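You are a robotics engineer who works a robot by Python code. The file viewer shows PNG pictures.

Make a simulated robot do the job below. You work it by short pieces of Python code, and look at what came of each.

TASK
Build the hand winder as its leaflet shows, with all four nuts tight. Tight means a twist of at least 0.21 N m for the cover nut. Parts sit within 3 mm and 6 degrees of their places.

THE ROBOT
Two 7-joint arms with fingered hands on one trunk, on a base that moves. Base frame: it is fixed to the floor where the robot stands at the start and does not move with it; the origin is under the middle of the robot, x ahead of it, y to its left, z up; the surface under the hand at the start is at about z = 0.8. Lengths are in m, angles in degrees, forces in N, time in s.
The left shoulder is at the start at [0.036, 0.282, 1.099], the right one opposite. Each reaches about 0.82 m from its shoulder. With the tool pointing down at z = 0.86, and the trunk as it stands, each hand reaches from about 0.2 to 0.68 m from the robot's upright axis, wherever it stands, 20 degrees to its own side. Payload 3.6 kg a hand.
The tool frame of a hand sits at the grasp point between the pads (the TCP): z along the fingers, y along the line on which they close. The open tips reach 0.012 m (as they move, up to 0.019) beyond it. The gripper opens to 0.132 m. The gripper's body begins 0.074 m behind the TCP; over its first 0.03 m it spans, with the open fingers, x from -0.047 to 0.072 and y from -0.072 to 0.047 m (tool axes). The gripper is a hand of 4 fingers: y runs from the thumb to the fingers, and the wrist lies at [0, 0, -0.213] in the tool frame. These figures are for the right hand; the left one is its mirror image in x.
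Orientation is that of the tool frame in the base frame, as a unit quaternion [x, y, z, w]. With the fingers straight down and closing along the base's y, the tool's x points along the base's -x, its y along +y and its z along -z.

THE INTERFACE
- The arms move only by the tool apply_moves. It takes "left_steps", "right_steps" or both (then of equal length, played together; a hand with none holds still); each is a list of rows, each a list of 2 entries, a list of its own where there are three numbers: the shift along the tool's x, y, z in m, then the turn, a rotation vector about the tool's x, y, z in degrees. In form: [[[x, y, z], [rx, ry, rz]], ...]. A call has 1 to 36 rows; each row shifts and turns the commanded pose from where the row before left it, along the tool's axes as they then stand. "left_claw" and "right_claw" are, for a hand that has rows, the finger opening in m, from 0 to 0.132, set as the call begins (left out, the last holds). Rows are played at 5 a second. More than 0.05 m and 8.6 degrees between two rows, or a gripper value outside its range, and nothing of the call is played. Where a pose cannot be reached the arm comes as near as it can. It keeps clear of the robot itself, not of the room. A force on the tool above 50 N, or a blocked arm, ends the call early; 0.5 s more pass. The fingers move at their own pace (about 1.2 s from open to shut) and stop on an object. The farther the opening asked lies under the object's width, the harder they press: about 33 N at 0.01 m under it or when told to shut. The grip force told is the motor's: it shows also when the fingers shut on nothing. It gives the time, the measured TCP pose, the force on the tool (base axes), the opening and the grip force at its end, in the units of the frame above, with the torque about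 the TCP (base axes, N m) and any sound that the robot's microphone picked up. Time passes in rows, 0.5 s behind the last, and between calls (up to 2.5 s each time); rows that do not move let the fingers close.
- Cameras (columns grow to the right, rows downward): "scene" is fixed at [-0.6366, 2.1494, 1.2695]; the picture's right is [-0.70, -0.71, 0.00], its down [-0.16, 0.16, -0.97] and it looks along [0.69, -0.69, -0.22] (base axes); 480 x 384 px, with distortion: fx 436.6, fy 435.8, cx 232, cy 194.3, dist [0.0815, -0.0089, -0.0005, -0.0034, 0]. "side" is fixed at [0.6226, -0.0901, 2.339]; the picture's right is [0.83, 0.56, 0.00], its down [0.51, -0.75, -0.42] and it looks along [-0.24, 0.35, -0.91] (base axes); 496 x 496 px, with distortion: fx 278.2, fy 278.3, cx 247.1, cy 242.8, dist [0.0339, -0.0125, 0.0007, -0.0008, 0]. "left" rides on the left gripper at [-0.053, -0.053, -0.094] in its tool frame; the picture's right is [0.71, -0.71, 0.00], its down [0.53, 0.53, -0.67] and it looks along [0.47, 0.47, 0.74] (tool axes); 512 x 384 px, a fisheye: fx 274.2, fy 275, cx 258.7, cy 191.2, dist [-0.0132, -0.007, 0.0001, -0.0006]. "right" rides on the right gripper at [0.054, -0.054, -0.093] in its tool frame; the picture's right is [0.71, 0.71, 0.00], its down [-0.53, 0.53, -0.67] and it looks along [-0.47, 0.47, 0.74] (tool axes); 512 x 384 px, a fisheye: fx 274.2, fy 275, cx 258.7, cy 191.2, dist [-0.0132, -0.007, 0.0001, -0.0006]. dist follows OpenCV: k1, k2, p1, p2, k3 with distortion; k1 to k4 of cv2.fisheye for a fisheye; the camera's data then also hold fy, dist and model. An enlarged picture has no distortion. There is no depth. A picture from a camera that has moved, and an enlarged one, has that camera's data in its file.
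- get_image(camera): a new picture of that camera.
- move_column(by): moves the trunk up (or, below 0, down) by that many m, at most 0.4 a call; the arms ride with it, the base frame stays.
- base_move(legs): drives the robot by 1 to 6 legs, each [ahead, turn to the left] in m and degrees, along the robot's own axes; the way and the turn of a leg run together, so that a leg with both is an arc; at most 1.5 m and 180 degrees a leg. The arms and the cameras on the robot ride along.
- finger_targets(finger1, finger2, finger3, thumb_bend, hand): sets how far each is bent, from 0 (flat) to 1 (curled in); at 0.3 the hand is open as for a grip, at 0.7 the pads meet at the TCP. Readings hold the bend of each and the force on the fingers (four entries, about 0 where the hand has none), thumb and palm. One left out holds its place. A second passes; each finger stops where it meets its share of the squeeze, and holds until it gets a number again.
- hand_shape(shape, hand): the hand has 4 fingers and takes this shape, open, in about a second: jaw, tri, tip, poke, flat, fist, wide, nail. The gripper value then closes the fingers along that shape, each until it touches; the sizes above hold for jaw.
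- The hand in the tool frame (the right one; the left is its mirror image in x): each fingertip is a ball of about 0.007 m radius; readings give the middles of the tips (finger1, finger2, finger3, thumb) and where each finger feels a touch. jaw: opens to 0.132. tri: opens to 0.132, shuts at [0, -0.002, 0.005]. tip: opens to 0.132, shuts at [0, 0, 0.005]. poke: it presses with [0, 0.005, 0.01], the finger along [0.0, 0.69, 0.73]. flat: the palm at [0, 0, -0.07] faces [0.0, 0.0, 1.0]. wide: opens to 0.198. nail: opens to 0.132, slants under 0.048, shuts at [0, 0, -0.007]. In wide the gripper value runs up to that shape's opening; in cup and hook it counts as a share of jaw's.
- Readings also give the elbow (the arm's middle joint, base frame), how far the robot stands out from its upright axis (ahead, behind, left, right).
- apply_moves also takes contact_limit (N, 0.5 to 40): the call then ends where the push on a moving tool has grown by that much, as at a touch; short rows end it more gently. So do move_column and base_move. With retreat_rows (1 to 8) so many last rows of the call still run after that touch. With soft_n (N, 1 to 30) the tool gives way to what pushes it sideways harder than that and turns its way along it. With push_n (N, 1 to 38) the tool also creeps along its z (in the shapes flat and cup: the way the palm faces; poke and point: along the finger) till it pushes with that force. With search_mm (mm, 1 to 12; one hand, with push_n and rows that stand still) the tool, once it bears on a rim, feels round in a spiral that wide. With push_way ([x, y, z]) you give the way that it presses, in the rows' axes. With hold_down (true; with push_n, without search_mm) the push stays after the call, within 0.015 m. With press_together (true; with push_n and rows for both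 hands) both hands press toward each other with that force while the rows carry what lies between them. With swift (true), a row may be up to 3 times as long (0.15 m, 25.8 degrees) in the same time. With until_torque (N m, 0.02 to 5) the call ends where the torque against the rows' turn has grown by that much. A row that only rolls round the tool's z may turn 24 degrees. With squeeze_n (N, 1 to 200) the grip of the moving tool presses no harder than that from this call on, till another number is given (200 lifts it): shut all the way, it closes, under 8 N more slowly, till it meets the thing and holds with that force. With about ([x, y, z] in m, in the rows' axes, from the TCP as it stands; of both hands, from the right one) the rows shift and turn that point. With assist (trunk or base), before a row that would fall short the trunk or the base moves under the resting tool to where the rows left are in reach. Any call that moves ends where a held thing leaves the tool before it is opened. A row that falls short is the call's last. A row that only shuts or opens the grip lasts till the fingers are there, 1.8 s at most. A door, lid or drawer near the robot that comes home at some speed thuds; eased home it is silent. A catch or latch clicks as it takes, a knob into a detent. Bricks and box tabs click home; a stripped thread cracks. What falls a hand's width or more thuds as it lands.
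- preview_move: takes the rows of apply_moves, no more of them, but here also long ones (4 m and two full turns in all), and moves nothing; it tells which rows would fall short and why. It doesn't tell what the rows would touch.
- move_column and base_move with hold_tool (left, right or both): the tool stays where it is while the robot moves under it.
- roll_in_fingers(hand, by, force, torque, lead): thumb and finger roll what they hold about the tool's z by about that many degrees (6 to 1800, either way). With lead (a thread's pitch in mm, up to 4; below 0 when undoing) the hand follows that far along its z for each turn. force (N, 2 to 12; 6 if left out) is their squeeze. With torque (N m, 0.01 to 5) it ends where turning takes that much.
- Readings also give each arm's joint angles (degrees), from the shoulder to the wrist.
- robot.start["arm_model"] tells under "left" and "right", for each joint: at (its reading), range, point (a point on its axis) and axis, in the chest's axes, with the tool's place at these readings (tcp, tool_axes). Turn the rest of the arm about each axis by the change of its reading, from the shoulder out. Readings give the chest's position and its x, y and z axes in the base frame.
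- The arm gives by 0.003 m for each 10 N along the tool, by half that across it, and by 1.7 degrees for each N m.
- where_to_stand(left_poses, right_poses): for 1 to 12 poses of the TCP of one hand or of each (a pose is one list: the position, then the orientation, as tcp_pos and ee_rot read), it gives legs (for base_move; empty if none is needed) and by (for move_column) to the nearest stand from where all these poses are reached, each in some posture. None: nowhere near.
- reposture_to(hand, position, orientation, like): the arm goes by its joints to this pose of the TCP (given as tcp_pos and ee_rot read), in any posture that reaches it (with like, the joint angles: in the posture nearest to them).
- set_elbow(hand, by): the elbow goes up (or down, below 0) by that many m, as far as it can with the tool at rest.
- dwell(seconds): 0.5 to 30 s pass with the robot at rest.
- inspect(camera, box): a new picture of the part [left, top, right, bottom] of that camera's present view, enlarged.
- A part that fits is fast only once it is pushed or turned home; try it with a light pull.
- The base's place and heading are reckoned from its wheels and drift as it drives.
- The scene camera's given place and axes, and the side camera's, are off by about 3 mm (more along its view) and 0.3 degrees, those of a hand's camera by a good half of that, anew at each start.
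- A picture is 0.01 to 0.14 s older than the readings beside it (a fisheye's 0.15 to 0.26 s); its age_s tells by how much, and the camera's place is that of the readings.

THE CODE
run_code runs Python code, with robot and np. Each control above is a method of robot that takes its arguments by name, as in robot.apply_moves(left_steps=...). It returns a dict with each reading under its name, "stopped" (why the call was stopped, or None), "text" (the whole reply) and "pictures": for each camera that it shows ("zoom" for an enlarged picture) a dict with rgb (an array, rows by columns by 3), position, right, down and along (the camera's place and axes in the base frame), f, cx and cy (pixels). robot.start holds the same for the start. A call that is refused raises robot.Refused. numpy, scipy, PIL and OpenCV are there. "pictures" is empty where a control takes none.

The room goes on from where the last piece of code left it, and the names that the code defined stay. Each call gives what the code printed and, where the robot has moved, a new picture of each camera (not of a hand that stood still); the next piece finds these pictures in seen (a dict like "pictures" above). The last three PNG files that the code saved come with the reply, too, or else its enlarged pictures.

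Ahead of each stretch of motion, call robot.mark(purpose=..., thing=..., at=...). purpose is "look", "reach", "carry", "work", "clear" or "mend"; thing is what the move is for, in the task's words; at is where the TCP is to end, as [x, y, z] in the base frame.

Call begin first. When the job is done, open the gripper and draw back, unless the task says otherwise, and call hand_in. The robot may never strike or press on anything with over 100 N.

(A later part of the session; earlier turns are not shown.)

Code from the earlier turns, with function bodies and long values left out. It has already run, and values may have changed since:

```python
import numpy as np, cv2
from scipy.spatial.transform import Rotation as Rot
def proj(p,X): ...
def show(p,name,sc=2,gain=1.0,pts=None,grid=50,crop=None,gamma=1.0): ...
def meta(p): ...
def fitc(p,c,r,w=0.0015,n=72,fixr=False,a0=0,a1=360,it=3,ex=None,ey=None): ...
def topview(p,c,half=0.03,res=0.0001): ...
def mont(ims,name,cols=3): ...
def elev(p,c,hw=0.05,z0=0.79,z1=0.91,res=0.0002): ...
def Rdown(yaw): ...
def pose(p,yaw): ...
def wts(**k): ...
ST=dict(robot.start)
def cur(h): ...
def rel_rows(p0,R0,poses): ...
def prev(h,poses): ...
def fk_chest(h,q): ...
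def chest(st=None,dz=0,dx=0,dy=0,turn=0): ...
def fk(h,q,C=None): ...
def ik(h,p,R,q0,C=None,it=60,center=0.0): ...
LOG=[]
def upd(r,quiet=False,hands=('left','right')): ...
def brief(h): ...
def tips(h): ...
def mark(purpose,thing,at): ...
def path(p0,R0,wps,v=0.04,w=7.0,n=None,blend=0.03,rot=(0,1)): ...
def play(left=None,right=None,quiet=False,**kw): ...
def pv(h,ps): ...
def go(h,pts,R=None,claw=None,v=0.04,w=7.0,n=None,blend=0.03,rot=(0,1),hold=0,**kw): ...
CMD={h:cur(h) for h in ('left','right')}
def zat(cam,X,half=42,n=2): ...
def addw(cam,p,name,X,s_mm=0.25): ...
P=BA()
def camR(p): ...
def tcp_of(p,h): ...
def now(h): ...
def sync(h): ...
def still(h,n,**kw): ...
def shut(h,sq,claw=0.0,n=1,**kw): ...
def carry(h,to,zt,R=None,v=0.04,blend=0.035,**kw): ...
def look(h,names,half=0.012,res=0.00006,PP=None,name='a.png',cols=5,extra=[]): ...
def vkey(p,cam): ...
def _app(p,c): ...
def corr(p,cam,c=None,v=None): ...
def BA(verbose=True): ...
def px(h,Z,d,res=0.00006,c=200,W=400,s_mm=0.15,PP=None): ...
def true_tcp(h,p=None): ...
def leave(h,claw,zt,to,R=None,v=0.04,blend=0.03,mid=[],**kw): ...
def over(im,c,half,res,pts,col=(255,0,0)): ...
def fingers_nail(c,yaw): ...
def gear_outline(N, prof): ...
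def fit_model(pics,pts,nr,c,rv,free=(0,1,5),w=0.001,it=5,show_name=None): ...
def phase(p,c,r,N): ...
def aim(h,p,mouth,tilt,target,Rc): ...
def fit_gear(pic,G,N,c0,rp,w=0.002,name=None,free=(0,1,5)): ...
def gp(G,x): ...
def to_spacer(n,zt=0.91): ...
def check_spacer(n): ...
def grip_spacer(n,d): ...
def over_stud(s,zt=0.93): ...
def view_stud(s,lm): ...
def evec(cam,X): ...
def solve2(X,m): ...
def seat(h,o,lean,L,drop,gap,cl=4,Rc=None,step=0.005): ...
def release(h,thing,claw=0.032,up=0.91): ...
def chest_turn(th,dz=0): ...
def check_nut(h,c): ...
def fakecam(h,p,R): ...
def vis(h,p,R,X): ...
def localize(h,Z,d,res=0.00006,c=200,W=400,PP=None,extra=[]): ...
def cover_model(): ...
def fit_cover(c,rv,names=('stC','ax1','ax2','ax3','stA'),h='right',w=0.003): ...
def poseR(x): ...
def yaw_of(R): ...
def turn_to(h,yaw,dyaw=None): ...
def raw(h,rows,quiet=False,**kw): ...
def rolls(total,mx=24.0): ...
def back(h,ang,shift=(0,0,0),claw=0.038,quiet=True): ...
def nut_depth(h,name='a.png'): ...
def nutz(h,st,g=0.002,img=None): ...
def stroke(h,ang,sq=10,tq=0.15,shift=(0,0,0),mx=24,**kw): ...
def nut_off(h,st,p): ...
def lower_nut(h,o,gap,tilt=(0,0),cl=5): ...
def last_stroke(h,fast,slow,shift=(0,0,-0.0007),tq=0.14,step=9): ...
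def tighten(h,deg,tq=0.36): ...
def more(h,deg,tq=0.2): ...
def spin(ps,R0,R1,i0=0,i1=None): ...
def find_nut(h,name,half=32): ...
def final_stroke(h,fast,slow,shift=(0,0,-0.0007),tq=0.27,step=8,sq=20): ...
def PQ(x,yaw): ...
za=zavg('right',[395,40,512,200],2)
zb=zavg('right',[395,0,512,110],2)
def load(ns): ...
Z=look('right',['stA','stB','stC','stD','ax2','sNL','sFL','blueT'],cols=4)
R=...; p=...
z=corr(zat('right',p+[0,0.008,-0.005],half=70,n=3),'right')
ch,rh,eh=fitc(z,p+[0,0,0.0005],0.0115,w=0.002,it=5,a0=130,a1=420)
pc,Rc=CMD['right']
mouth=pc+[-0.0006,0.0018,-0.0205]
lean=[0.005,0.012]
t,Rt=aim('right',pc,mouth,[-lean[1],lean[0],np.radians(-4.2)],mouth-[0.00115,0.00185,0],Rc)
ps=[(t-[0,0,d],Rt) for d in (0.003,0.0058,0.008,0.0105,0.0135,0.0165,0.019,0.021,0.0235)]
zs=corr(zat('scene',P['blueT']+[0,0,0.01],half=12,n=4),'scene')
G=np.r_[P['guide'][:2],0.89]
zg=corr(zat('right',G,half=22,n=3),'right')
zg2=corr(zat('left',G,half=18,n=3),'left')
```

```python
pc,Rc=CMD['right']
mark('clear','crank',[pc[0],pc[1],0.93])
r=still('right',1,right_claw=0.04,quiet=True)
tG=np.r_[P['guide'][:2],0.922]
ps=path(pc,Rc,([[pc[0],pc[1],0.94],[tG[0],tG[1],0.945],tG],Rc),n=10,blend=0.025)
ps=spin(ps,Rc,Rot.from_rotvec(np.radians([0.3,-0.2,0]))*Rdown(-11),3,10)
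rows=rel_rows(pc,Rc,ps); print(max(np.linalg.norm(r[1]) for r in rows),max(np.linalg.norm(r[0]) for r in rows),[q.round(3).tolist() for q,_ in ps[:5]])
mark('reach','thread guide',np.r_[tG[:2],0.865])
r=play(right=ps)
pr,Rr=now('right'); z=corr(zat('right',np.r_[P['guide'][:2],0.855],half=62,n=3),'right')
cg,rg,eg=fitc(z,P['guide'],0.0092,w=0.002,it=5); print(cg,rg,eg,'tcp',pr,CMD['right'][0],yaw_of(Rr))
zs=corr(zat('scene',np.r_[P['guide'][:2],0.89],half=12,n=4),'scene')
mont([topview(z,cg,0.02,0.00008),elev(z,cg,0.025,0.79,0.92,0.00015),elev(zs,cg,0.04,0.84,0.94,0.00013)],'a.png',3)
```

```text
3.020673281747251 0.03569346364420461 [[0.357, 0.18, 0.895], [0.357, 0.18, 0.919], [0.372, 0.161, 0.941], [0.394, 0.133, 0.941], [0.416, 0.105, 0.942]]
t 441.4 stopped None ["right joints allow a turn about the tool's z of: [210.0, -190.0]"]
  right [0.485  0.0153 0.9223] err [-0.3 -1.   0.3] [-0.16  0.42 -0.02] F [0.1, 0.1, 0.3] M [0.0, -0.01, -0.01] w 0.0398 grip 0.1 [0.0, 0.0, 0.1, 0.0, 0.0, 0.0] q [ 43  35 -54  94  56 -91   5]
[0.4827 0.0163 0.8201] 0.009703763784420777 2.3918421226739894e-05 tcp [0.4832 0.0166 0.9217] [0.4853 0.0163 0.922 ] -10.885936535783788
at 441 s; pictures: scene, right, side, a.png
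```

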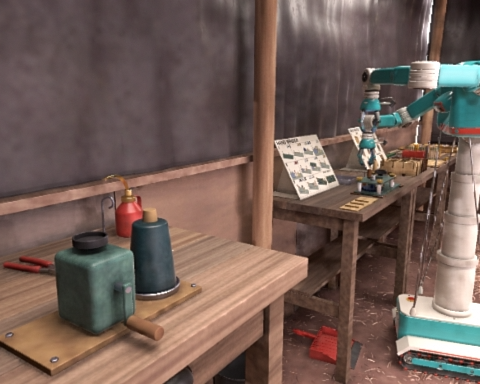

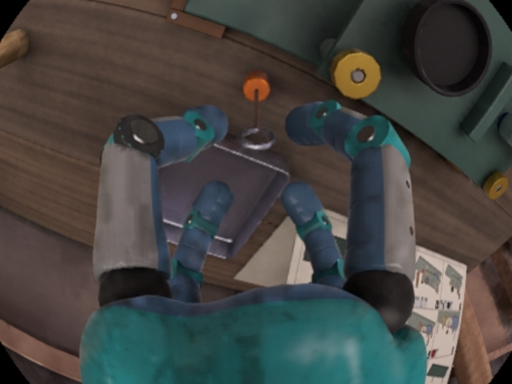

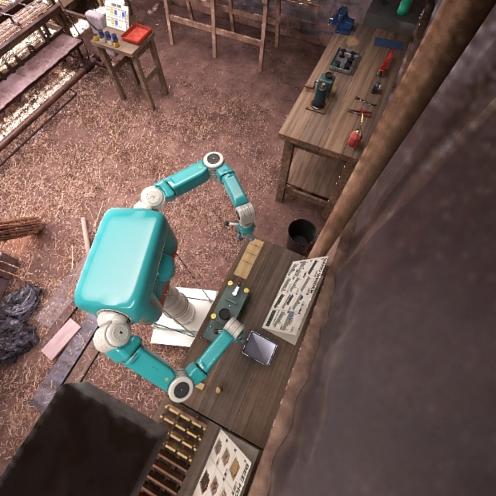

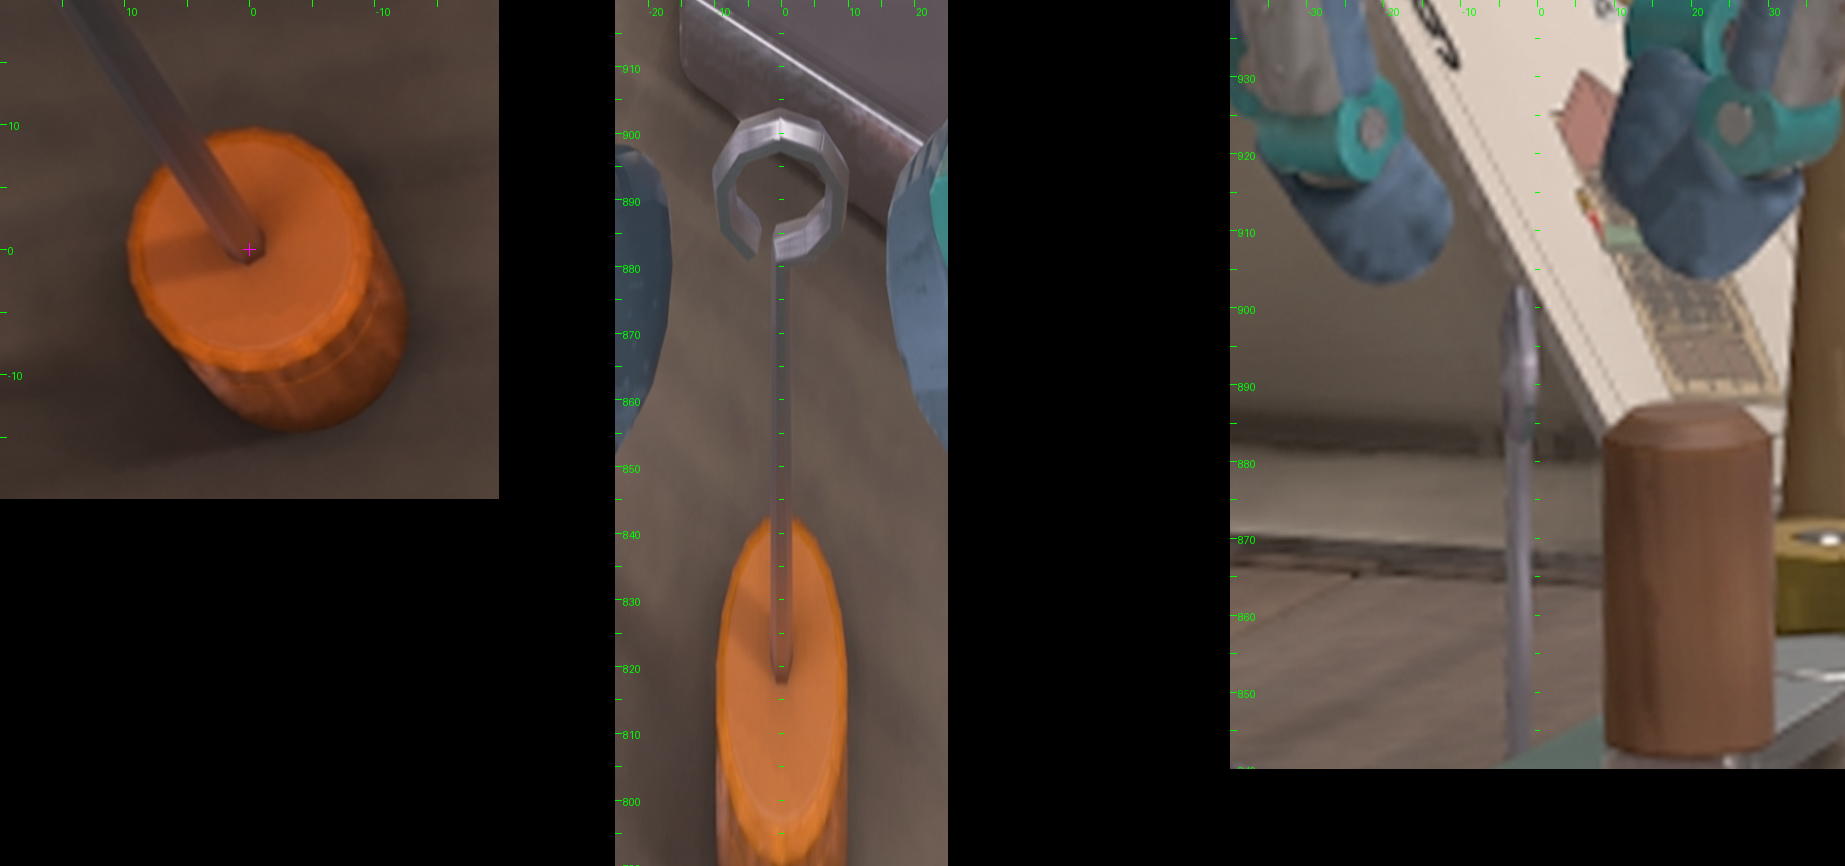

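```python
pl=robot.get_image(camera='left')['pictures']['left']; show(pl,'a.png',2)
show(zb,'b.png',5,crop=(200,100,330,200),grid=0); show(za,'c.png',6,crop=(70,100,190,200),grid=0)
```

```text
at 441 s; pictures: a.png, b.png, c.png
```

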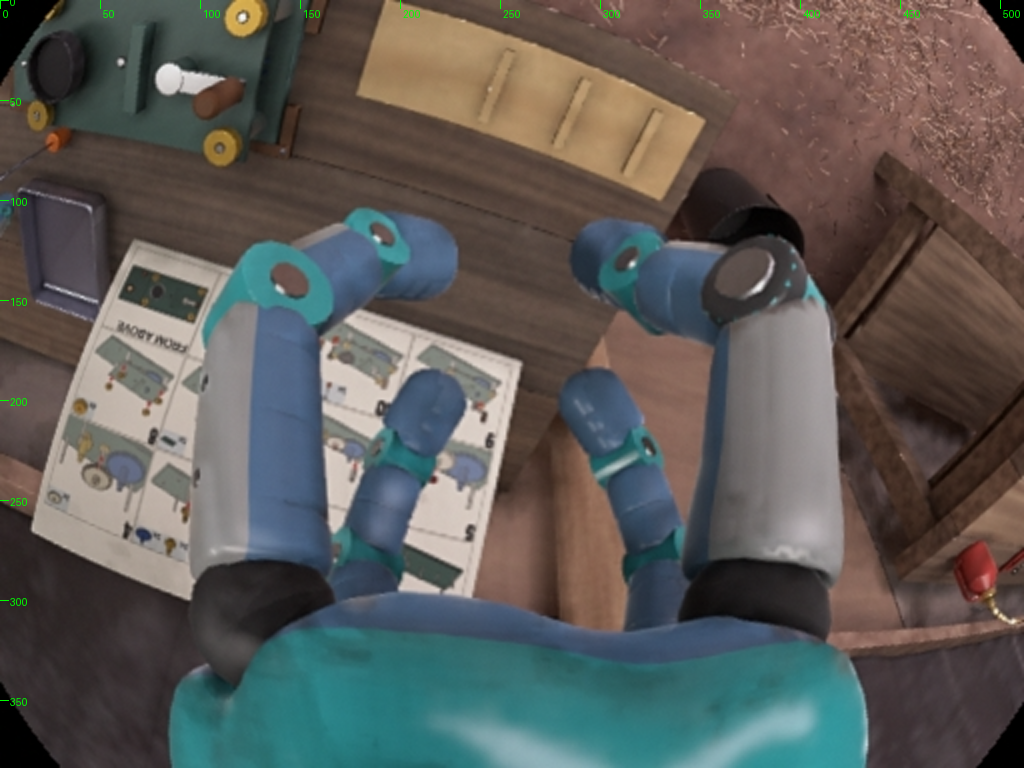

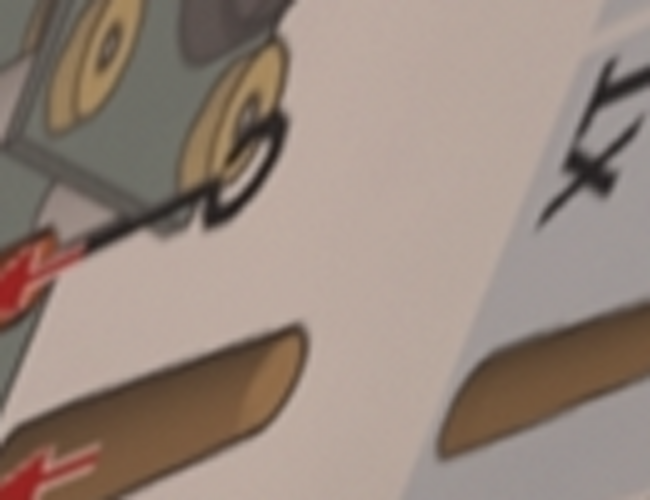

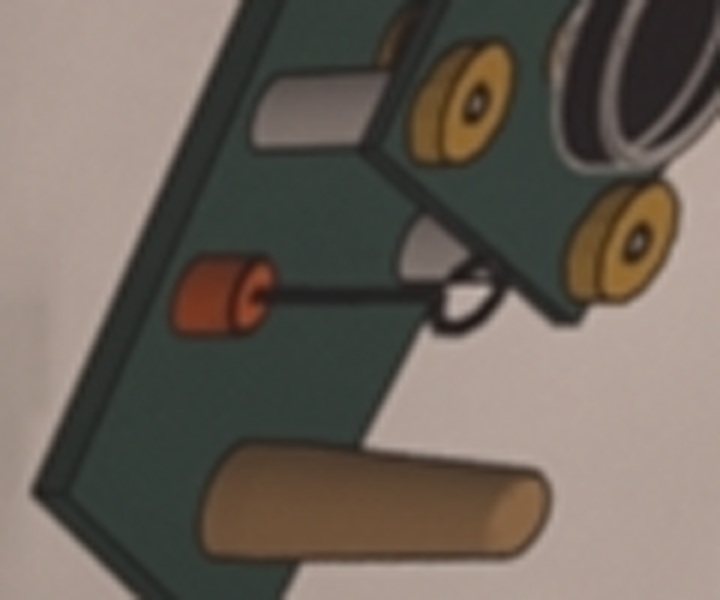

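```python
pc,Rc=CMD['right']; t=np.r_[pc[0]-0.0003,pc[1]-0.0002,0.865]
r=go('right',[[t[0],t[1],0.905],t],Rc,n=6,blend=0.008,claw=0.03)
pr,Rr=now('right'); z=corr(zat('right',np.r_[P['guide'][:2],0.85],half=75,n=3),'right')
cg,rg,eg=fitc(z,np.r_[pr[:2],0.8201],0.0097,w=0.002,it=5); print('guide-tcp',(cg-pr)*1000,rg,eg,'tcp',pr)
zs=corr(zat('scene',np.r_[P['guide'][:2],0.87],half=12,n=4),'scene')
mont([elev(z,pr,0.035,0.81,0.92,0.00015),elev(zs,P['guide'],0.04,0.83,0.93,0.00013)],'a.png',2); tips('right')
```

```text
t 442.9 stopped None ["right joints allow a turn about the tool's z of: [210.0, -190.0]"]
  right [0.4843 0.0147 0.8658] err [-0.7 -1.4  0.8] [-0.16  0.42 -0.14] F [0.3, -0.2, 0.4] M [-0.02, -0.03, -0.01] w 0.0293 grip 0.1 [0.1, 0.0, 0.1, 0.1, 0.1, 0.0] q [ 40  32 -56  86  52 -84   2]
guide-tcp [ -0.166    0.3923 -45.7919] 0.009783340588468503 4.285495160633251e-05 tcp [0.4843 0.0159 0.8659]
  tips [[22.6, -0.1, 4.6], [-0.1, 21.5, 5.2], [-21.8, 0.2, 4.9], [0.1, -22.4, 6.7]]
at 443 s; pictures: scene, right, side, a.png
```

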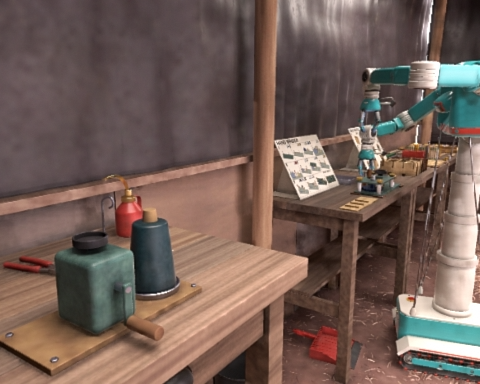

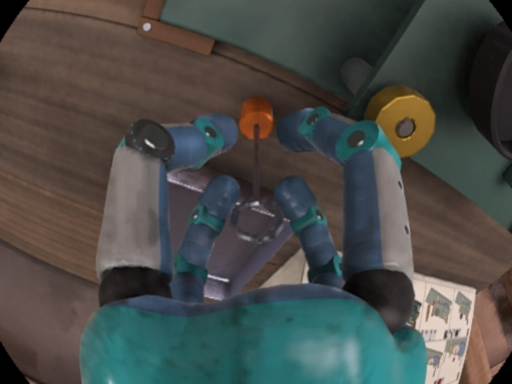

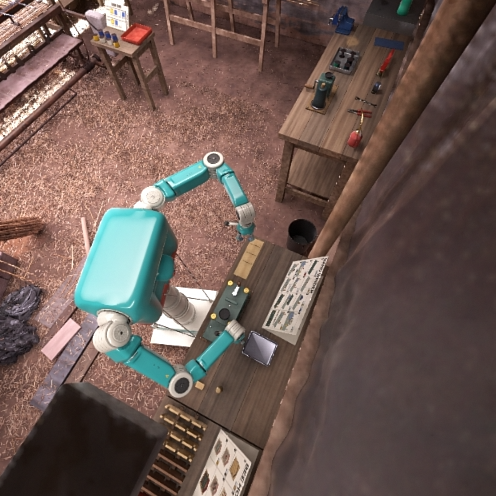

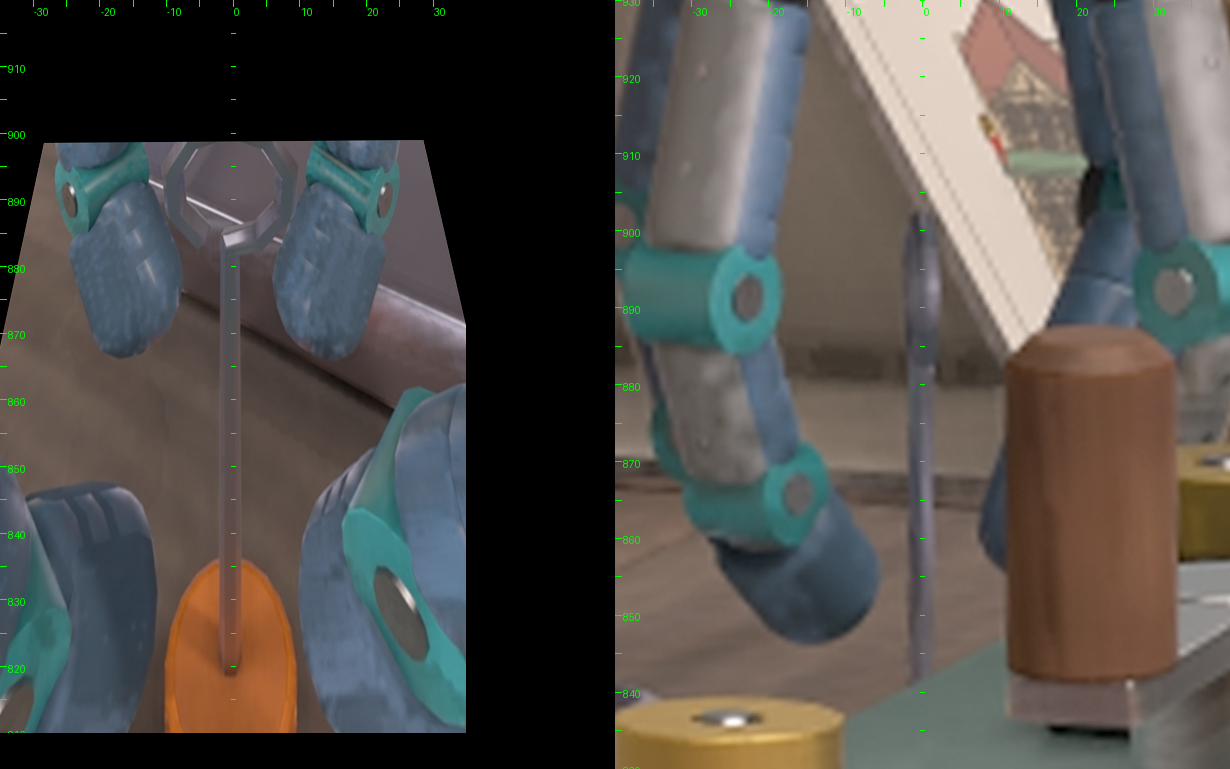

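```python
pc,Rc=CMD['right']; t=pc+[0.0009,0.0001,0]
r=play(right=[(t,Rc)]*5,right_claw=0.0,squeeze_n=7.5); tips('right')
pr,Rr=now('right'); z=corr(zat('right',np.r_[P['guide'][:2],0.86],half=90,n=3),'right')
zs=corr(zat('scene',np.r_[P['guide'][:2],0.87],half=12,n=4),'scene')
mont([elev(z,pr,0.035,0.80,0.92,0.00016),elev(zs,P['guide'],0.04,0.83,0.93,0.00013)],'a.png',2)
```

```text
t 444.9 stopped None ['left_mean force: [0.04, 0.1, 0.03]', 'right_mean force: [-0.09, -0.15, 0.04]', 'right_touch: [[0.0026, 0.0009, 0.0052], [0.0006, 0.0047, 0.0051], -, [-0.0011, -0.0004, 0.0061]]', "right joints allow a turn about the tool's z of: [210.0, -180.0]"]
  right [0.4852 0.0168 0.8647] err [-0.7  0.6 -0.3] [-0.16  0.42 -0.14] F [0.1, -0.5, 0.3] M [0.01, 0.0, 0.03] w 0.0003 grip 5.3 [3.8, 6.2, 0.0, 0.1, 7.5, 0.0] q [ 41  32 -56  86  52 -84   2]
  tips [[6.1, 0.2, 5.3], [-0.1, 10.1, 4.5], [-5.0, -0.2, 5.9], [-0.2, -2.2, 5.7]]
at 445 s; pictures: scene, right, side, a.png
```

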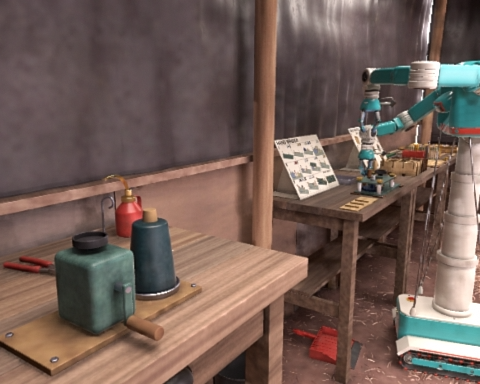

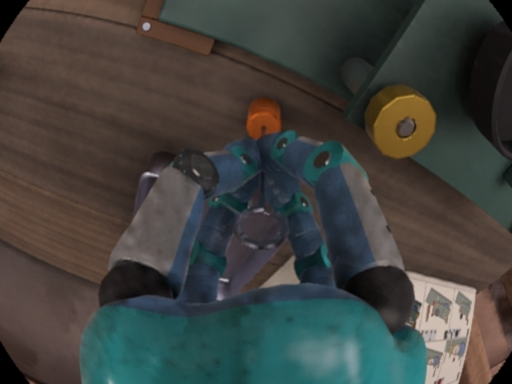

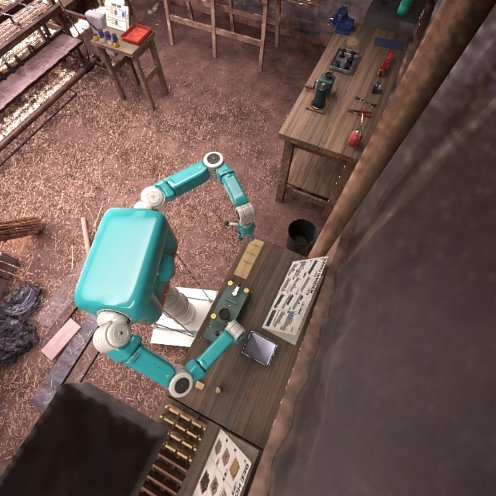

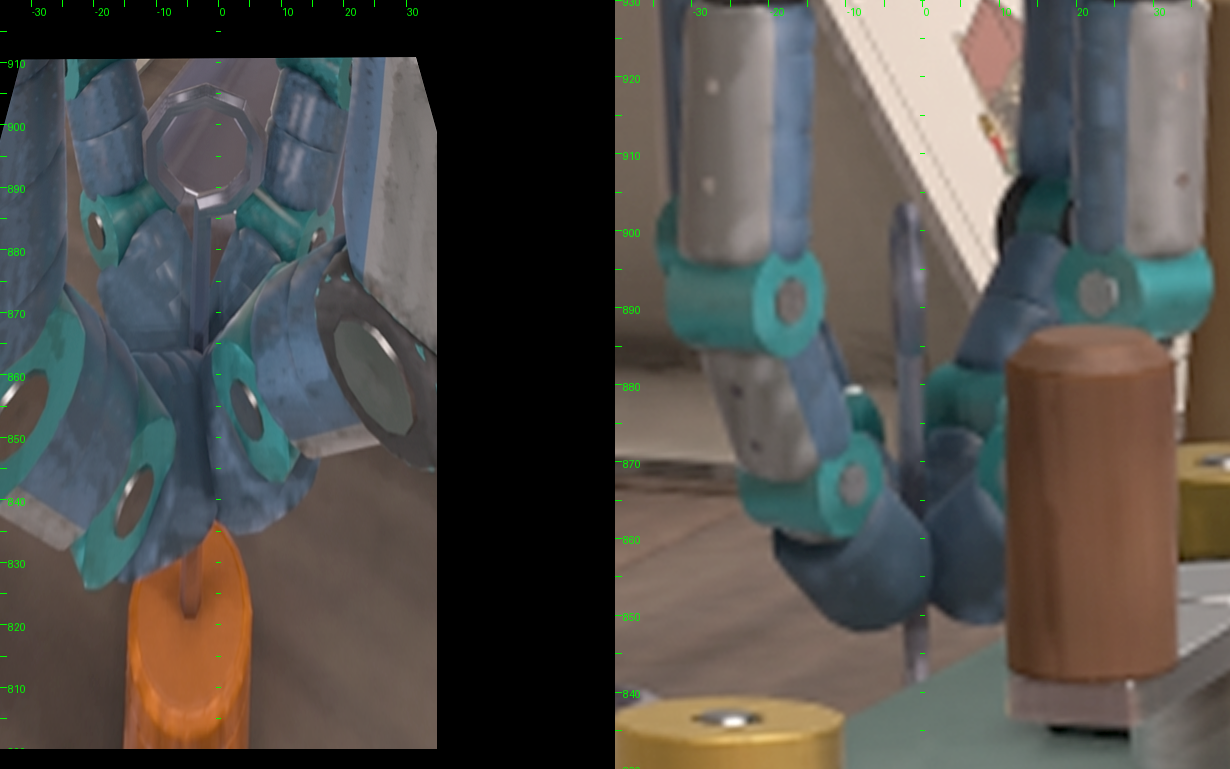

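```python
pc,Rc=CMD['right']
r=still('right',2,squeeze_n=11,right_claw=0.0,quiet=True); tips('right'); print(ST['right_finger forces'],ST['right_touch'])
Rt=Rot.from_euler('z',-25,degrees=True)*Rc
tP=np.r_[P['pGuide'][:2],0.899]-Rt.apply([0.0005,0.0035,0])+[0.001,0,0]
names=['stC','stD','sNR','sFR','pPeg','guide']
print(dict(zip(names,vis('right',tP,Rt,np.array([P[n] for n in names])).round().astype(int).tolist())))
ps=path(pc,Rc,([[pc[0],pc[1],0.905],[0.42,-0.018,0.906],[tP[0],tP[1],0.905],tP],Rc),n=12,blend=0.025)
ps=spin(ps,Rc,Rt,3,11)
txt=robot.preview_move(right_steps=rel_rows(pc,Rc,ps))['text'].split('\n')[0]; print(txt); assert txt.startswith('every')
assert sum(ST['right_finger forces'])>10
mark('carry','thread guide',tP)
r=play(right=ps); tips('right')
Z=look('right',['stC','stD','sNR','sFR','pPeg','pGuide'],cols=3)
```

```text
tips [[6.1, 0.2, 5.3], [-0.1, 10.1, 4.5], [-5.6, 0.3, 5.1], [-0.3, -3.0, 4.3]]
[5.2, 7.9, 8.1, 0.0, 9.1, 0.0] [[0.0021, 0.0027, 0.005], [-0.0003, 0.0048, 0.0054], [-0.0021, -0.0005, 0.0046], [-0.0011, 0.0001, 0.0044]]
{'stC': 0, 'stD': 0, 'sNR': 56, 'sFR': 0, 'pPeg': 0, 'guide': 21}
every row is in reach
t 448.4 stopped None ['right_touch: [[0.003, 0.0018, 0.0047], [0.0006, 0.0049, 0.005], -, [-0.0012, 0.0, 0.0052]]', "right joints allow a turn about the tool's z of: [150.0, -290.0]"]
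  right [ 0.3406 -0.0211  0.8989] err [-0.2 -0.9 -0.1] [-0.33  0.23 -0.25] F [-0.1, 0.7, -0.6] M [-0.02, 0.05, -0.01] w 0.0003 grip 7.8 [4.5, 8.3, 0.0, 0.1, 9.4, 0.0] q [  28   33  -57  118   41 -100   46]
  tips [[6.9, 0.8, 5.1], [0.4, 10.0, 5.2], [-5.6, 0.3, 5.1], [-0.3, -3.0, 4.3]]
at 448 s; pictures: scene, right, side, a.png
```

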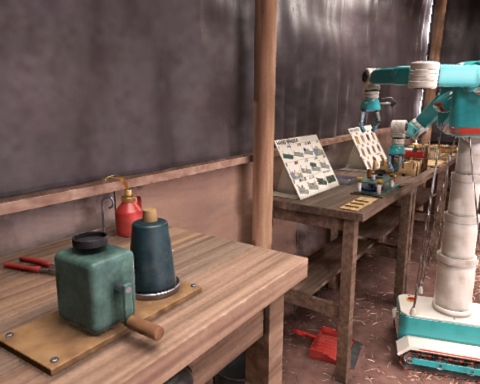

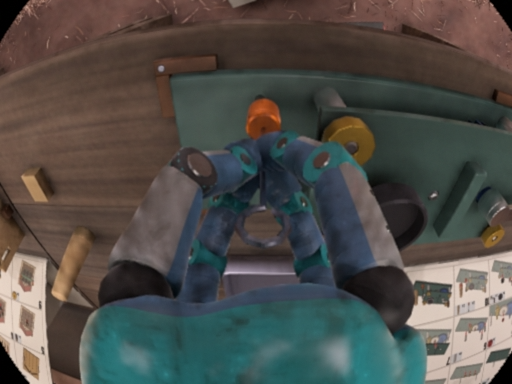

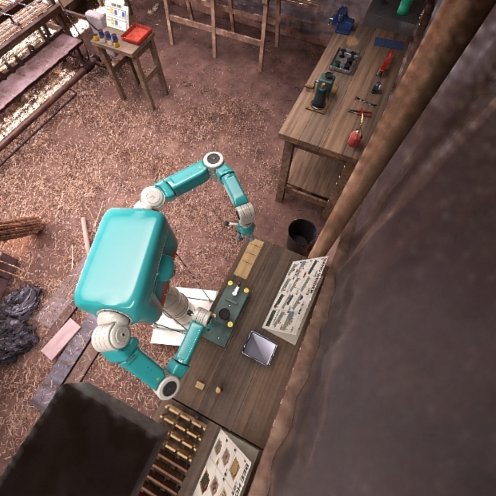

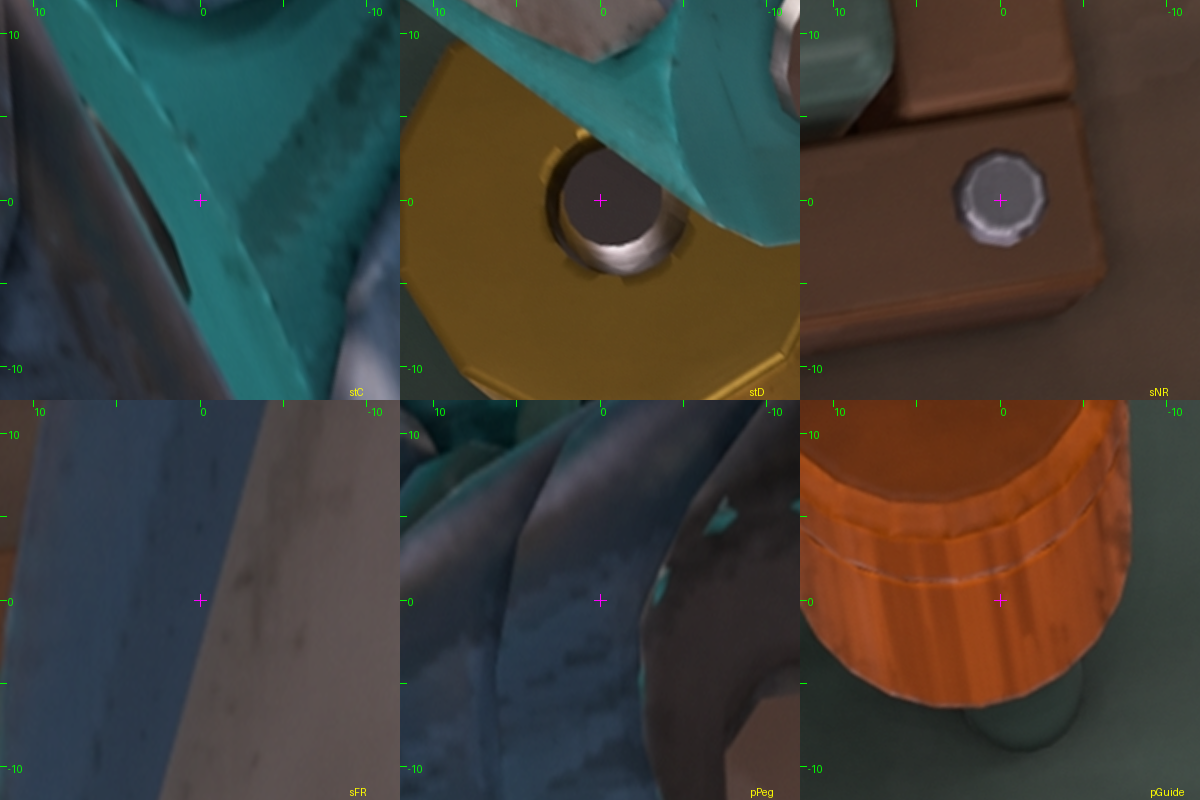

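```python
Xf=P['pGuide']+[-(688-600+.5)*0.00006,-(1022-1000+.5)*0.00006,0]
ex=[(Z['pGuide'],proj(corr(Z['pGuide'],'right'),Xf),np.r_[P['pGuide'][:2],0.8127])]
p,R=localize('right',Z,{'stD':(612,196),'sNR':(1001,196)},extra=ex)
G=np.r_[P['pGuide'][:2],0.88]
z=corr(zat('right',G+[0,0,0.015],half=92,n=3),'right'); zb_=corr(zat('right',G-[0,0,0.04],half=30,n=3),'right')
zs=corr(zat('scene',G+[0,0,0.01],half=14,n=4),'scene'); zl=corr(zat('left',G,half=26,n=3),'left'); zd=corr(zat('side',G,half=14,n=3),'side')
for c in ('right','scene','left','side'): print(c,evec(c,G))
mont([elev(q,G,0.02,0.80,0.945,0.00014) for q in (z,zb_,zs,zl,zd)],'a.png',5)
```

```text
res mm [ 0.    0.05  0.04 -0.04 -0.03 -0.01] tcp [ 0.3398 -0.0197  0.9004] err [-1.   0.5  1.5] [-0.27  0.24 -0.1 ]
right [ 0.1666 -0.986 ]
scene [-0.9111 -0.4121]
left [-0.9499 -0.3127]
side [0.2552 0.9669]
at 448 s; pictures: a.png
```

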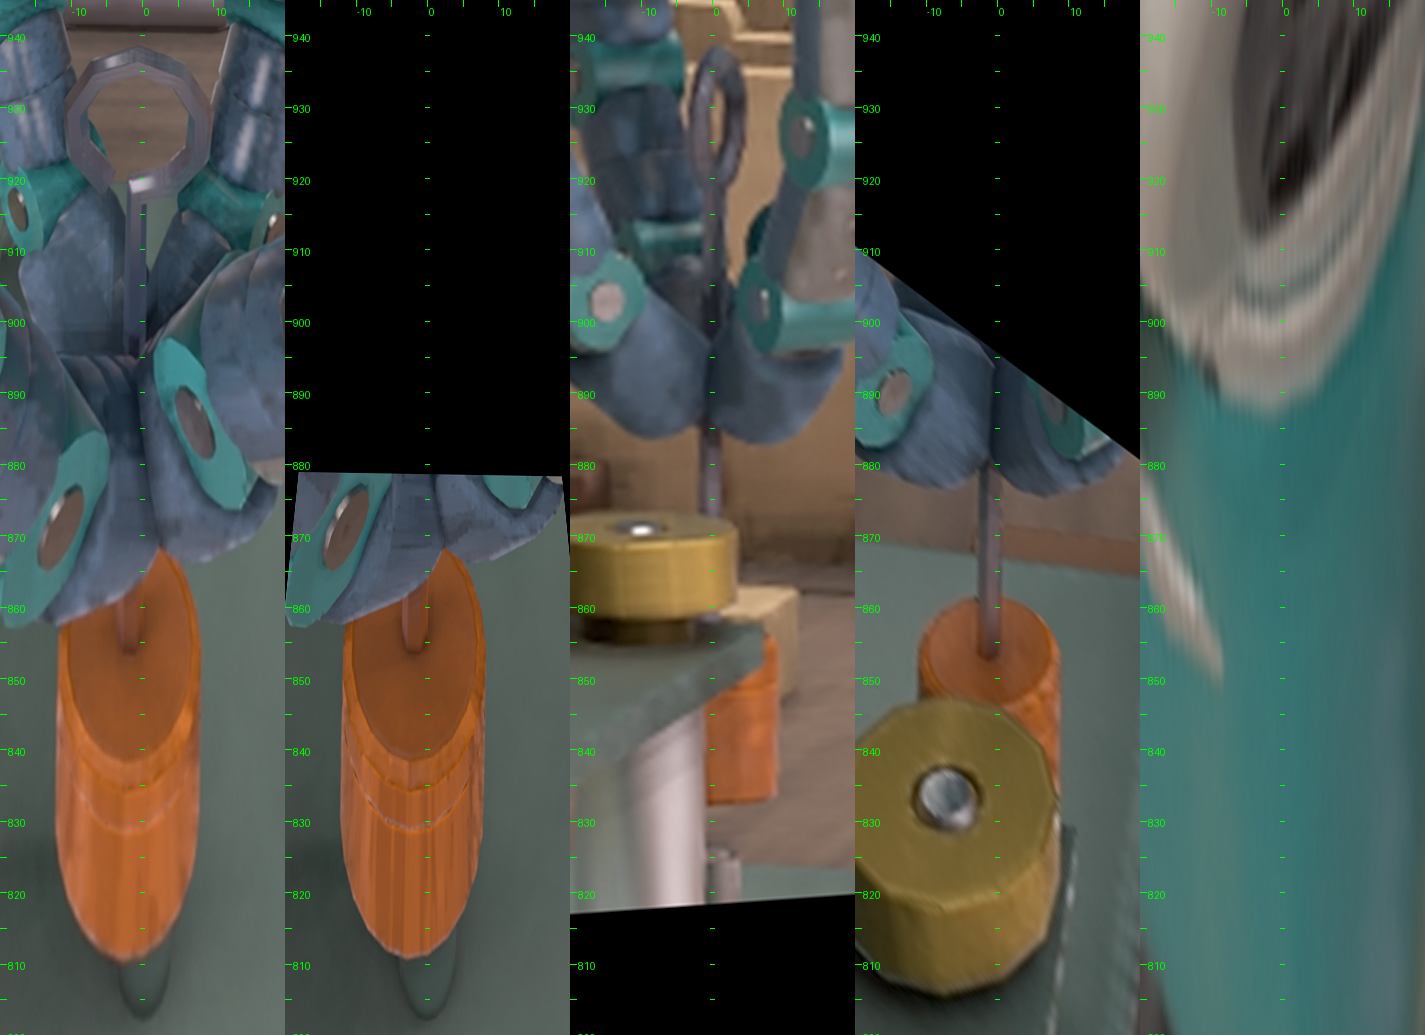

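```python
pc,Rc=CMD['right']; mouth=pc+[0.0017,0.005,-0.0664]; lean=[-0.012,-0.0195]
t,Rt=aim('right',pc,mouth,[-lean[1],lean[0],np.radians(-0.7)],mouth-[0.00014,0.00236,0],Rc); print((t-pc)*1000)
ps=[(t-[0,0,d],Rt) for d in (0.003,0.006,0.0085,0.011,0.0135,0.0165,0.019,0.021,0.023,0.0245)]
mark('carry','thread guide',t-[0,0,0.0213])
r=play(right=ps,contact_limit=6); tips('right'); print(now('right')[0])
zb_=corr(zat('right',G-[0,0,0.05],half=36,n=3),'right'); zs=corr(zat('scene',G-[0,0,0.012],half=14,n=4),'scene')
mont([elev(q,G,0.02,0.79,0.93,0.00014) for q in (zb_,zs)],'a.png',2)
```

```text
[ 0.7107 -1.0797  0.1003]
t 450.9 stopped None ['right_touch: [[0.0013, 0.0004, 0.0049], [-0.0009, 0.0046, 0.0028], -, -]', "right joints allow a turn about the tool's z of: [180.0, -280.0]", 'heard: snap']
  right [ 0.3411 -0.0217  0.8776] err [-0.4 -0.4  3. ] [-0.28  0.37 -0.09] F [0.5, 2.4, 3.9] M [0.0, 0.0, 0.0] w 0.0003 grip 10.9 [5.7, 8.7, 0.0, 0.0, 0.0, 0.0] q [ 27  32 -59 114  40 -98  44]
  tips [[5.6, -0.3, 4.6], [0.0, 7.6, 2.3], [-4.0, -0.8, 4.8], [-0.3, -3.0, 4.3]]
[ 0.3394 -0.0207  0.8772]
at 451 s; pictures: scene, right, side, a.png
```

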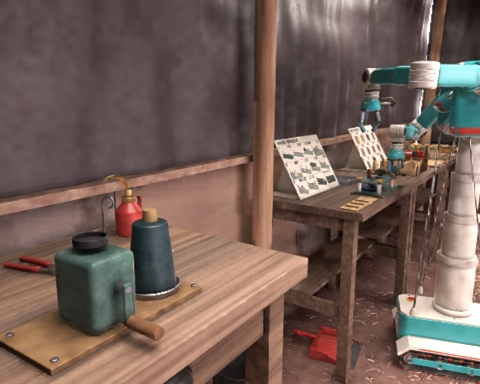

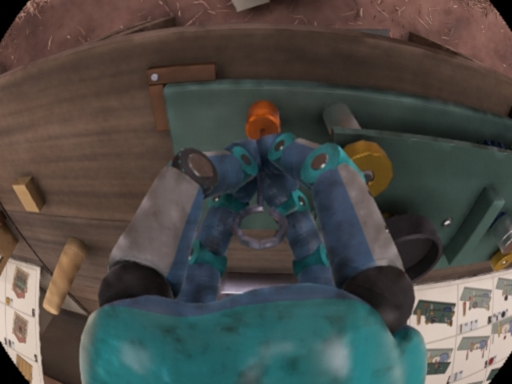

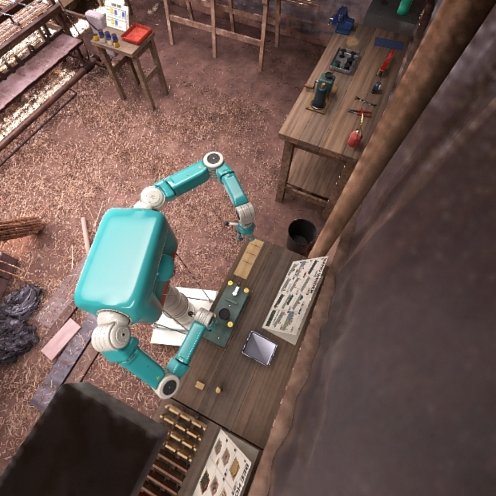

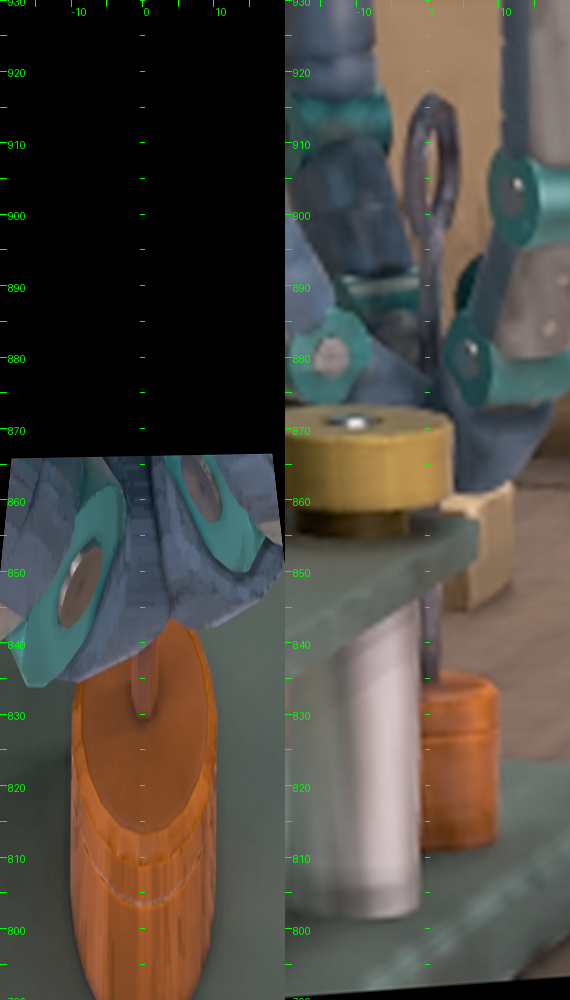

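```python
pc,Rc=CMD['right']
mark('clear','thread guide',[pc[0],pc[1],0.94])
pc2=pc+[0.0008,0.003,0.003]
r=play(right=[(pc,Rc),(pc2,Rc)],right_claw=0.03,quiet=True)
tG=np.r_[P['peg'][:2],0.922]+[0.002,0.001,0]
ps=path(pc2,Rc,([[pc2[0],pc2[1],0.95],[tG[0],tG[1],0.945],tG],Rc),n=13,blend=0.018)
ps=spin(ps,Rc,Rot.from_rotvec(np.radians([0.4,-0.35,0]))*Rdown(-28),4,12)
print([q.round(3).tolist() for q,_ in ps[:6]])
txt=robot.preview_move(right_steps=rel_rows(pc2,Rc,ps))['text'].split('\n')[0]; print(txt); assert txt.startswith('every')
mark('reach','peg',np.r_[tG[:2],0.868])
r=play(right=ps)
pr,Rr=now('right'); z=corr(zat('right',np.r_[P['peg'][:2],0.86],half=62,n=3),'right')
cg,rg,eg=fitc(z,P['peg'],0.011,w=0.003,it=5,a0=-80,a1=110); print(cg,rg,eg,'tcp',pr,CMD['right'][0],yaw_of(Rr))
zs=corr(zat('scene',np.r_[P['peg'][:2],0.89],half=12,n=4),'scene')
mont([elev(z,pr,0.03,0.76,0.93,0.0002),elev(zs,P['peg'],0.04,0.83,0.94,0.00013)],'a.png',2)
```

```text
[[0.342, -0.018, 0.884], [0.342, -0.018, 0.905], [0.343, -0.019, 0.938], [0.367, -0.042, 0.949], [0.395, -0.068, 0.949], [0.423, -0.095, 0.948]]
every row is in reach
t 456.5 stopped None ["right joints allow a turn about the tool's z of: [210.0, -170.0]"]
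  right [ 0.5582 -0.2225  0.9244] err [ 1.6 -1.1  2.4] [-0.26  0.43 -0.13] F [-0.2, 1.0, -0.2] M [-0.05, 0.02, 0.01] w 0.0307 grip 0.1 [0.1, 0.0, 0.0, 0.0, 0.0, 0.0] q [ 26  69 -44 100  69 -76  -1]
[ 0.5522 -0.2241  0.8977] 0.010612417953626482 7.929112111679999e-05 tcp [ 0.5561 -0.2204  0.9238] [ 0.5566 -0.2214  0.922 ] -28.01929916608217
at 456 s; pictures: scene, right, side, a.png
```

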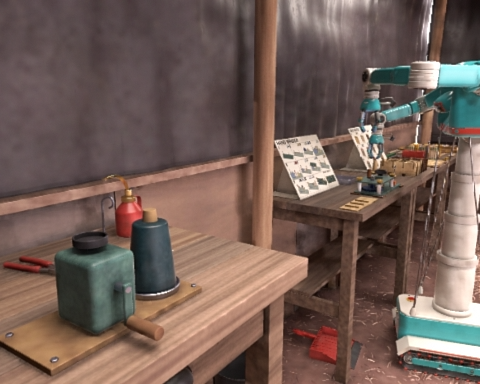

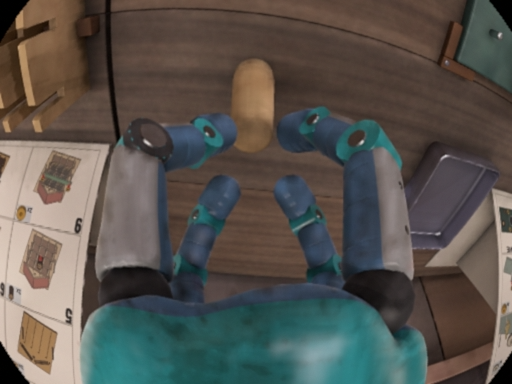

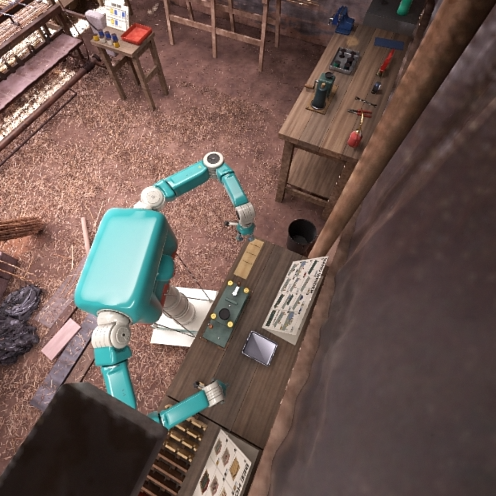

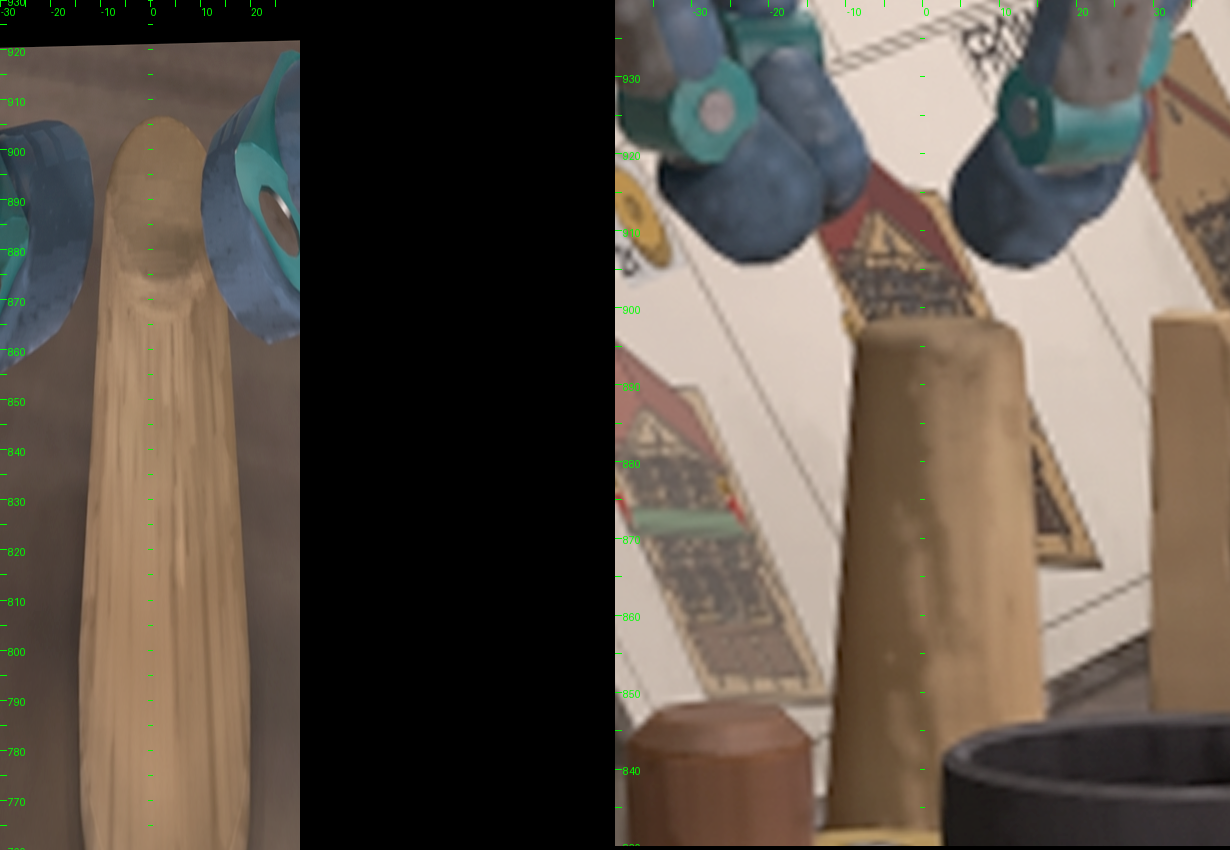

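```python
pc,Rc=CMD['right']; t=np.r_[pc[0]-0.0031,pc[1]-0.0037,0.866]
r=go('right',[[t[0],t[1],0.912],t],Rc,n=7,blend=0.006,claw=0.048)
pr,Rr=now('right'); z=corr(zat('right',np.r_[P['peg'][:2],0.865],half=100,n=3),'right')
cg,rg,eg=fitc(z,np.r_[pr[:2],0.8977],0.0106,w=0.003,it=5,a0=-80,a1=110); print('peg-tcp',(cg-pr)*1000,rg,eg)
zs=corr(zat('scene',np.r_[P['peg'][:2],0.88],half=12,n=4),'scene')
mont([elev(z,pr,0.04,0.77,0.92,0.0002),elev(zs,P['peg'],0.045,0.83,0.93,0.00013)],'a.png',2)
```

```text
t 458.3 stopped None ["right joints allow a turn about the tool's z of: [250.0, -170.0]"]
  right [ 0.5541 -0.2264  0.8672] err [ 0.6 -1.3  1.2] [-0.37  0.46 -0.13] F [0.3, 0.0, 0.2] M [-0.01, -0.03, -0.01] w 0.0481 grip 0.0 [0.0, 0.0, 0.1, 0.0, 0.0, 0.0] q [ 23  64 -47  94  64 -71  -4]
peg-tcp [-2.6628  0.3843 31.2547] 0.010133099536865618 5.468981764895617e-05
at 458 s; pictures: scene, right, side, a.png
```

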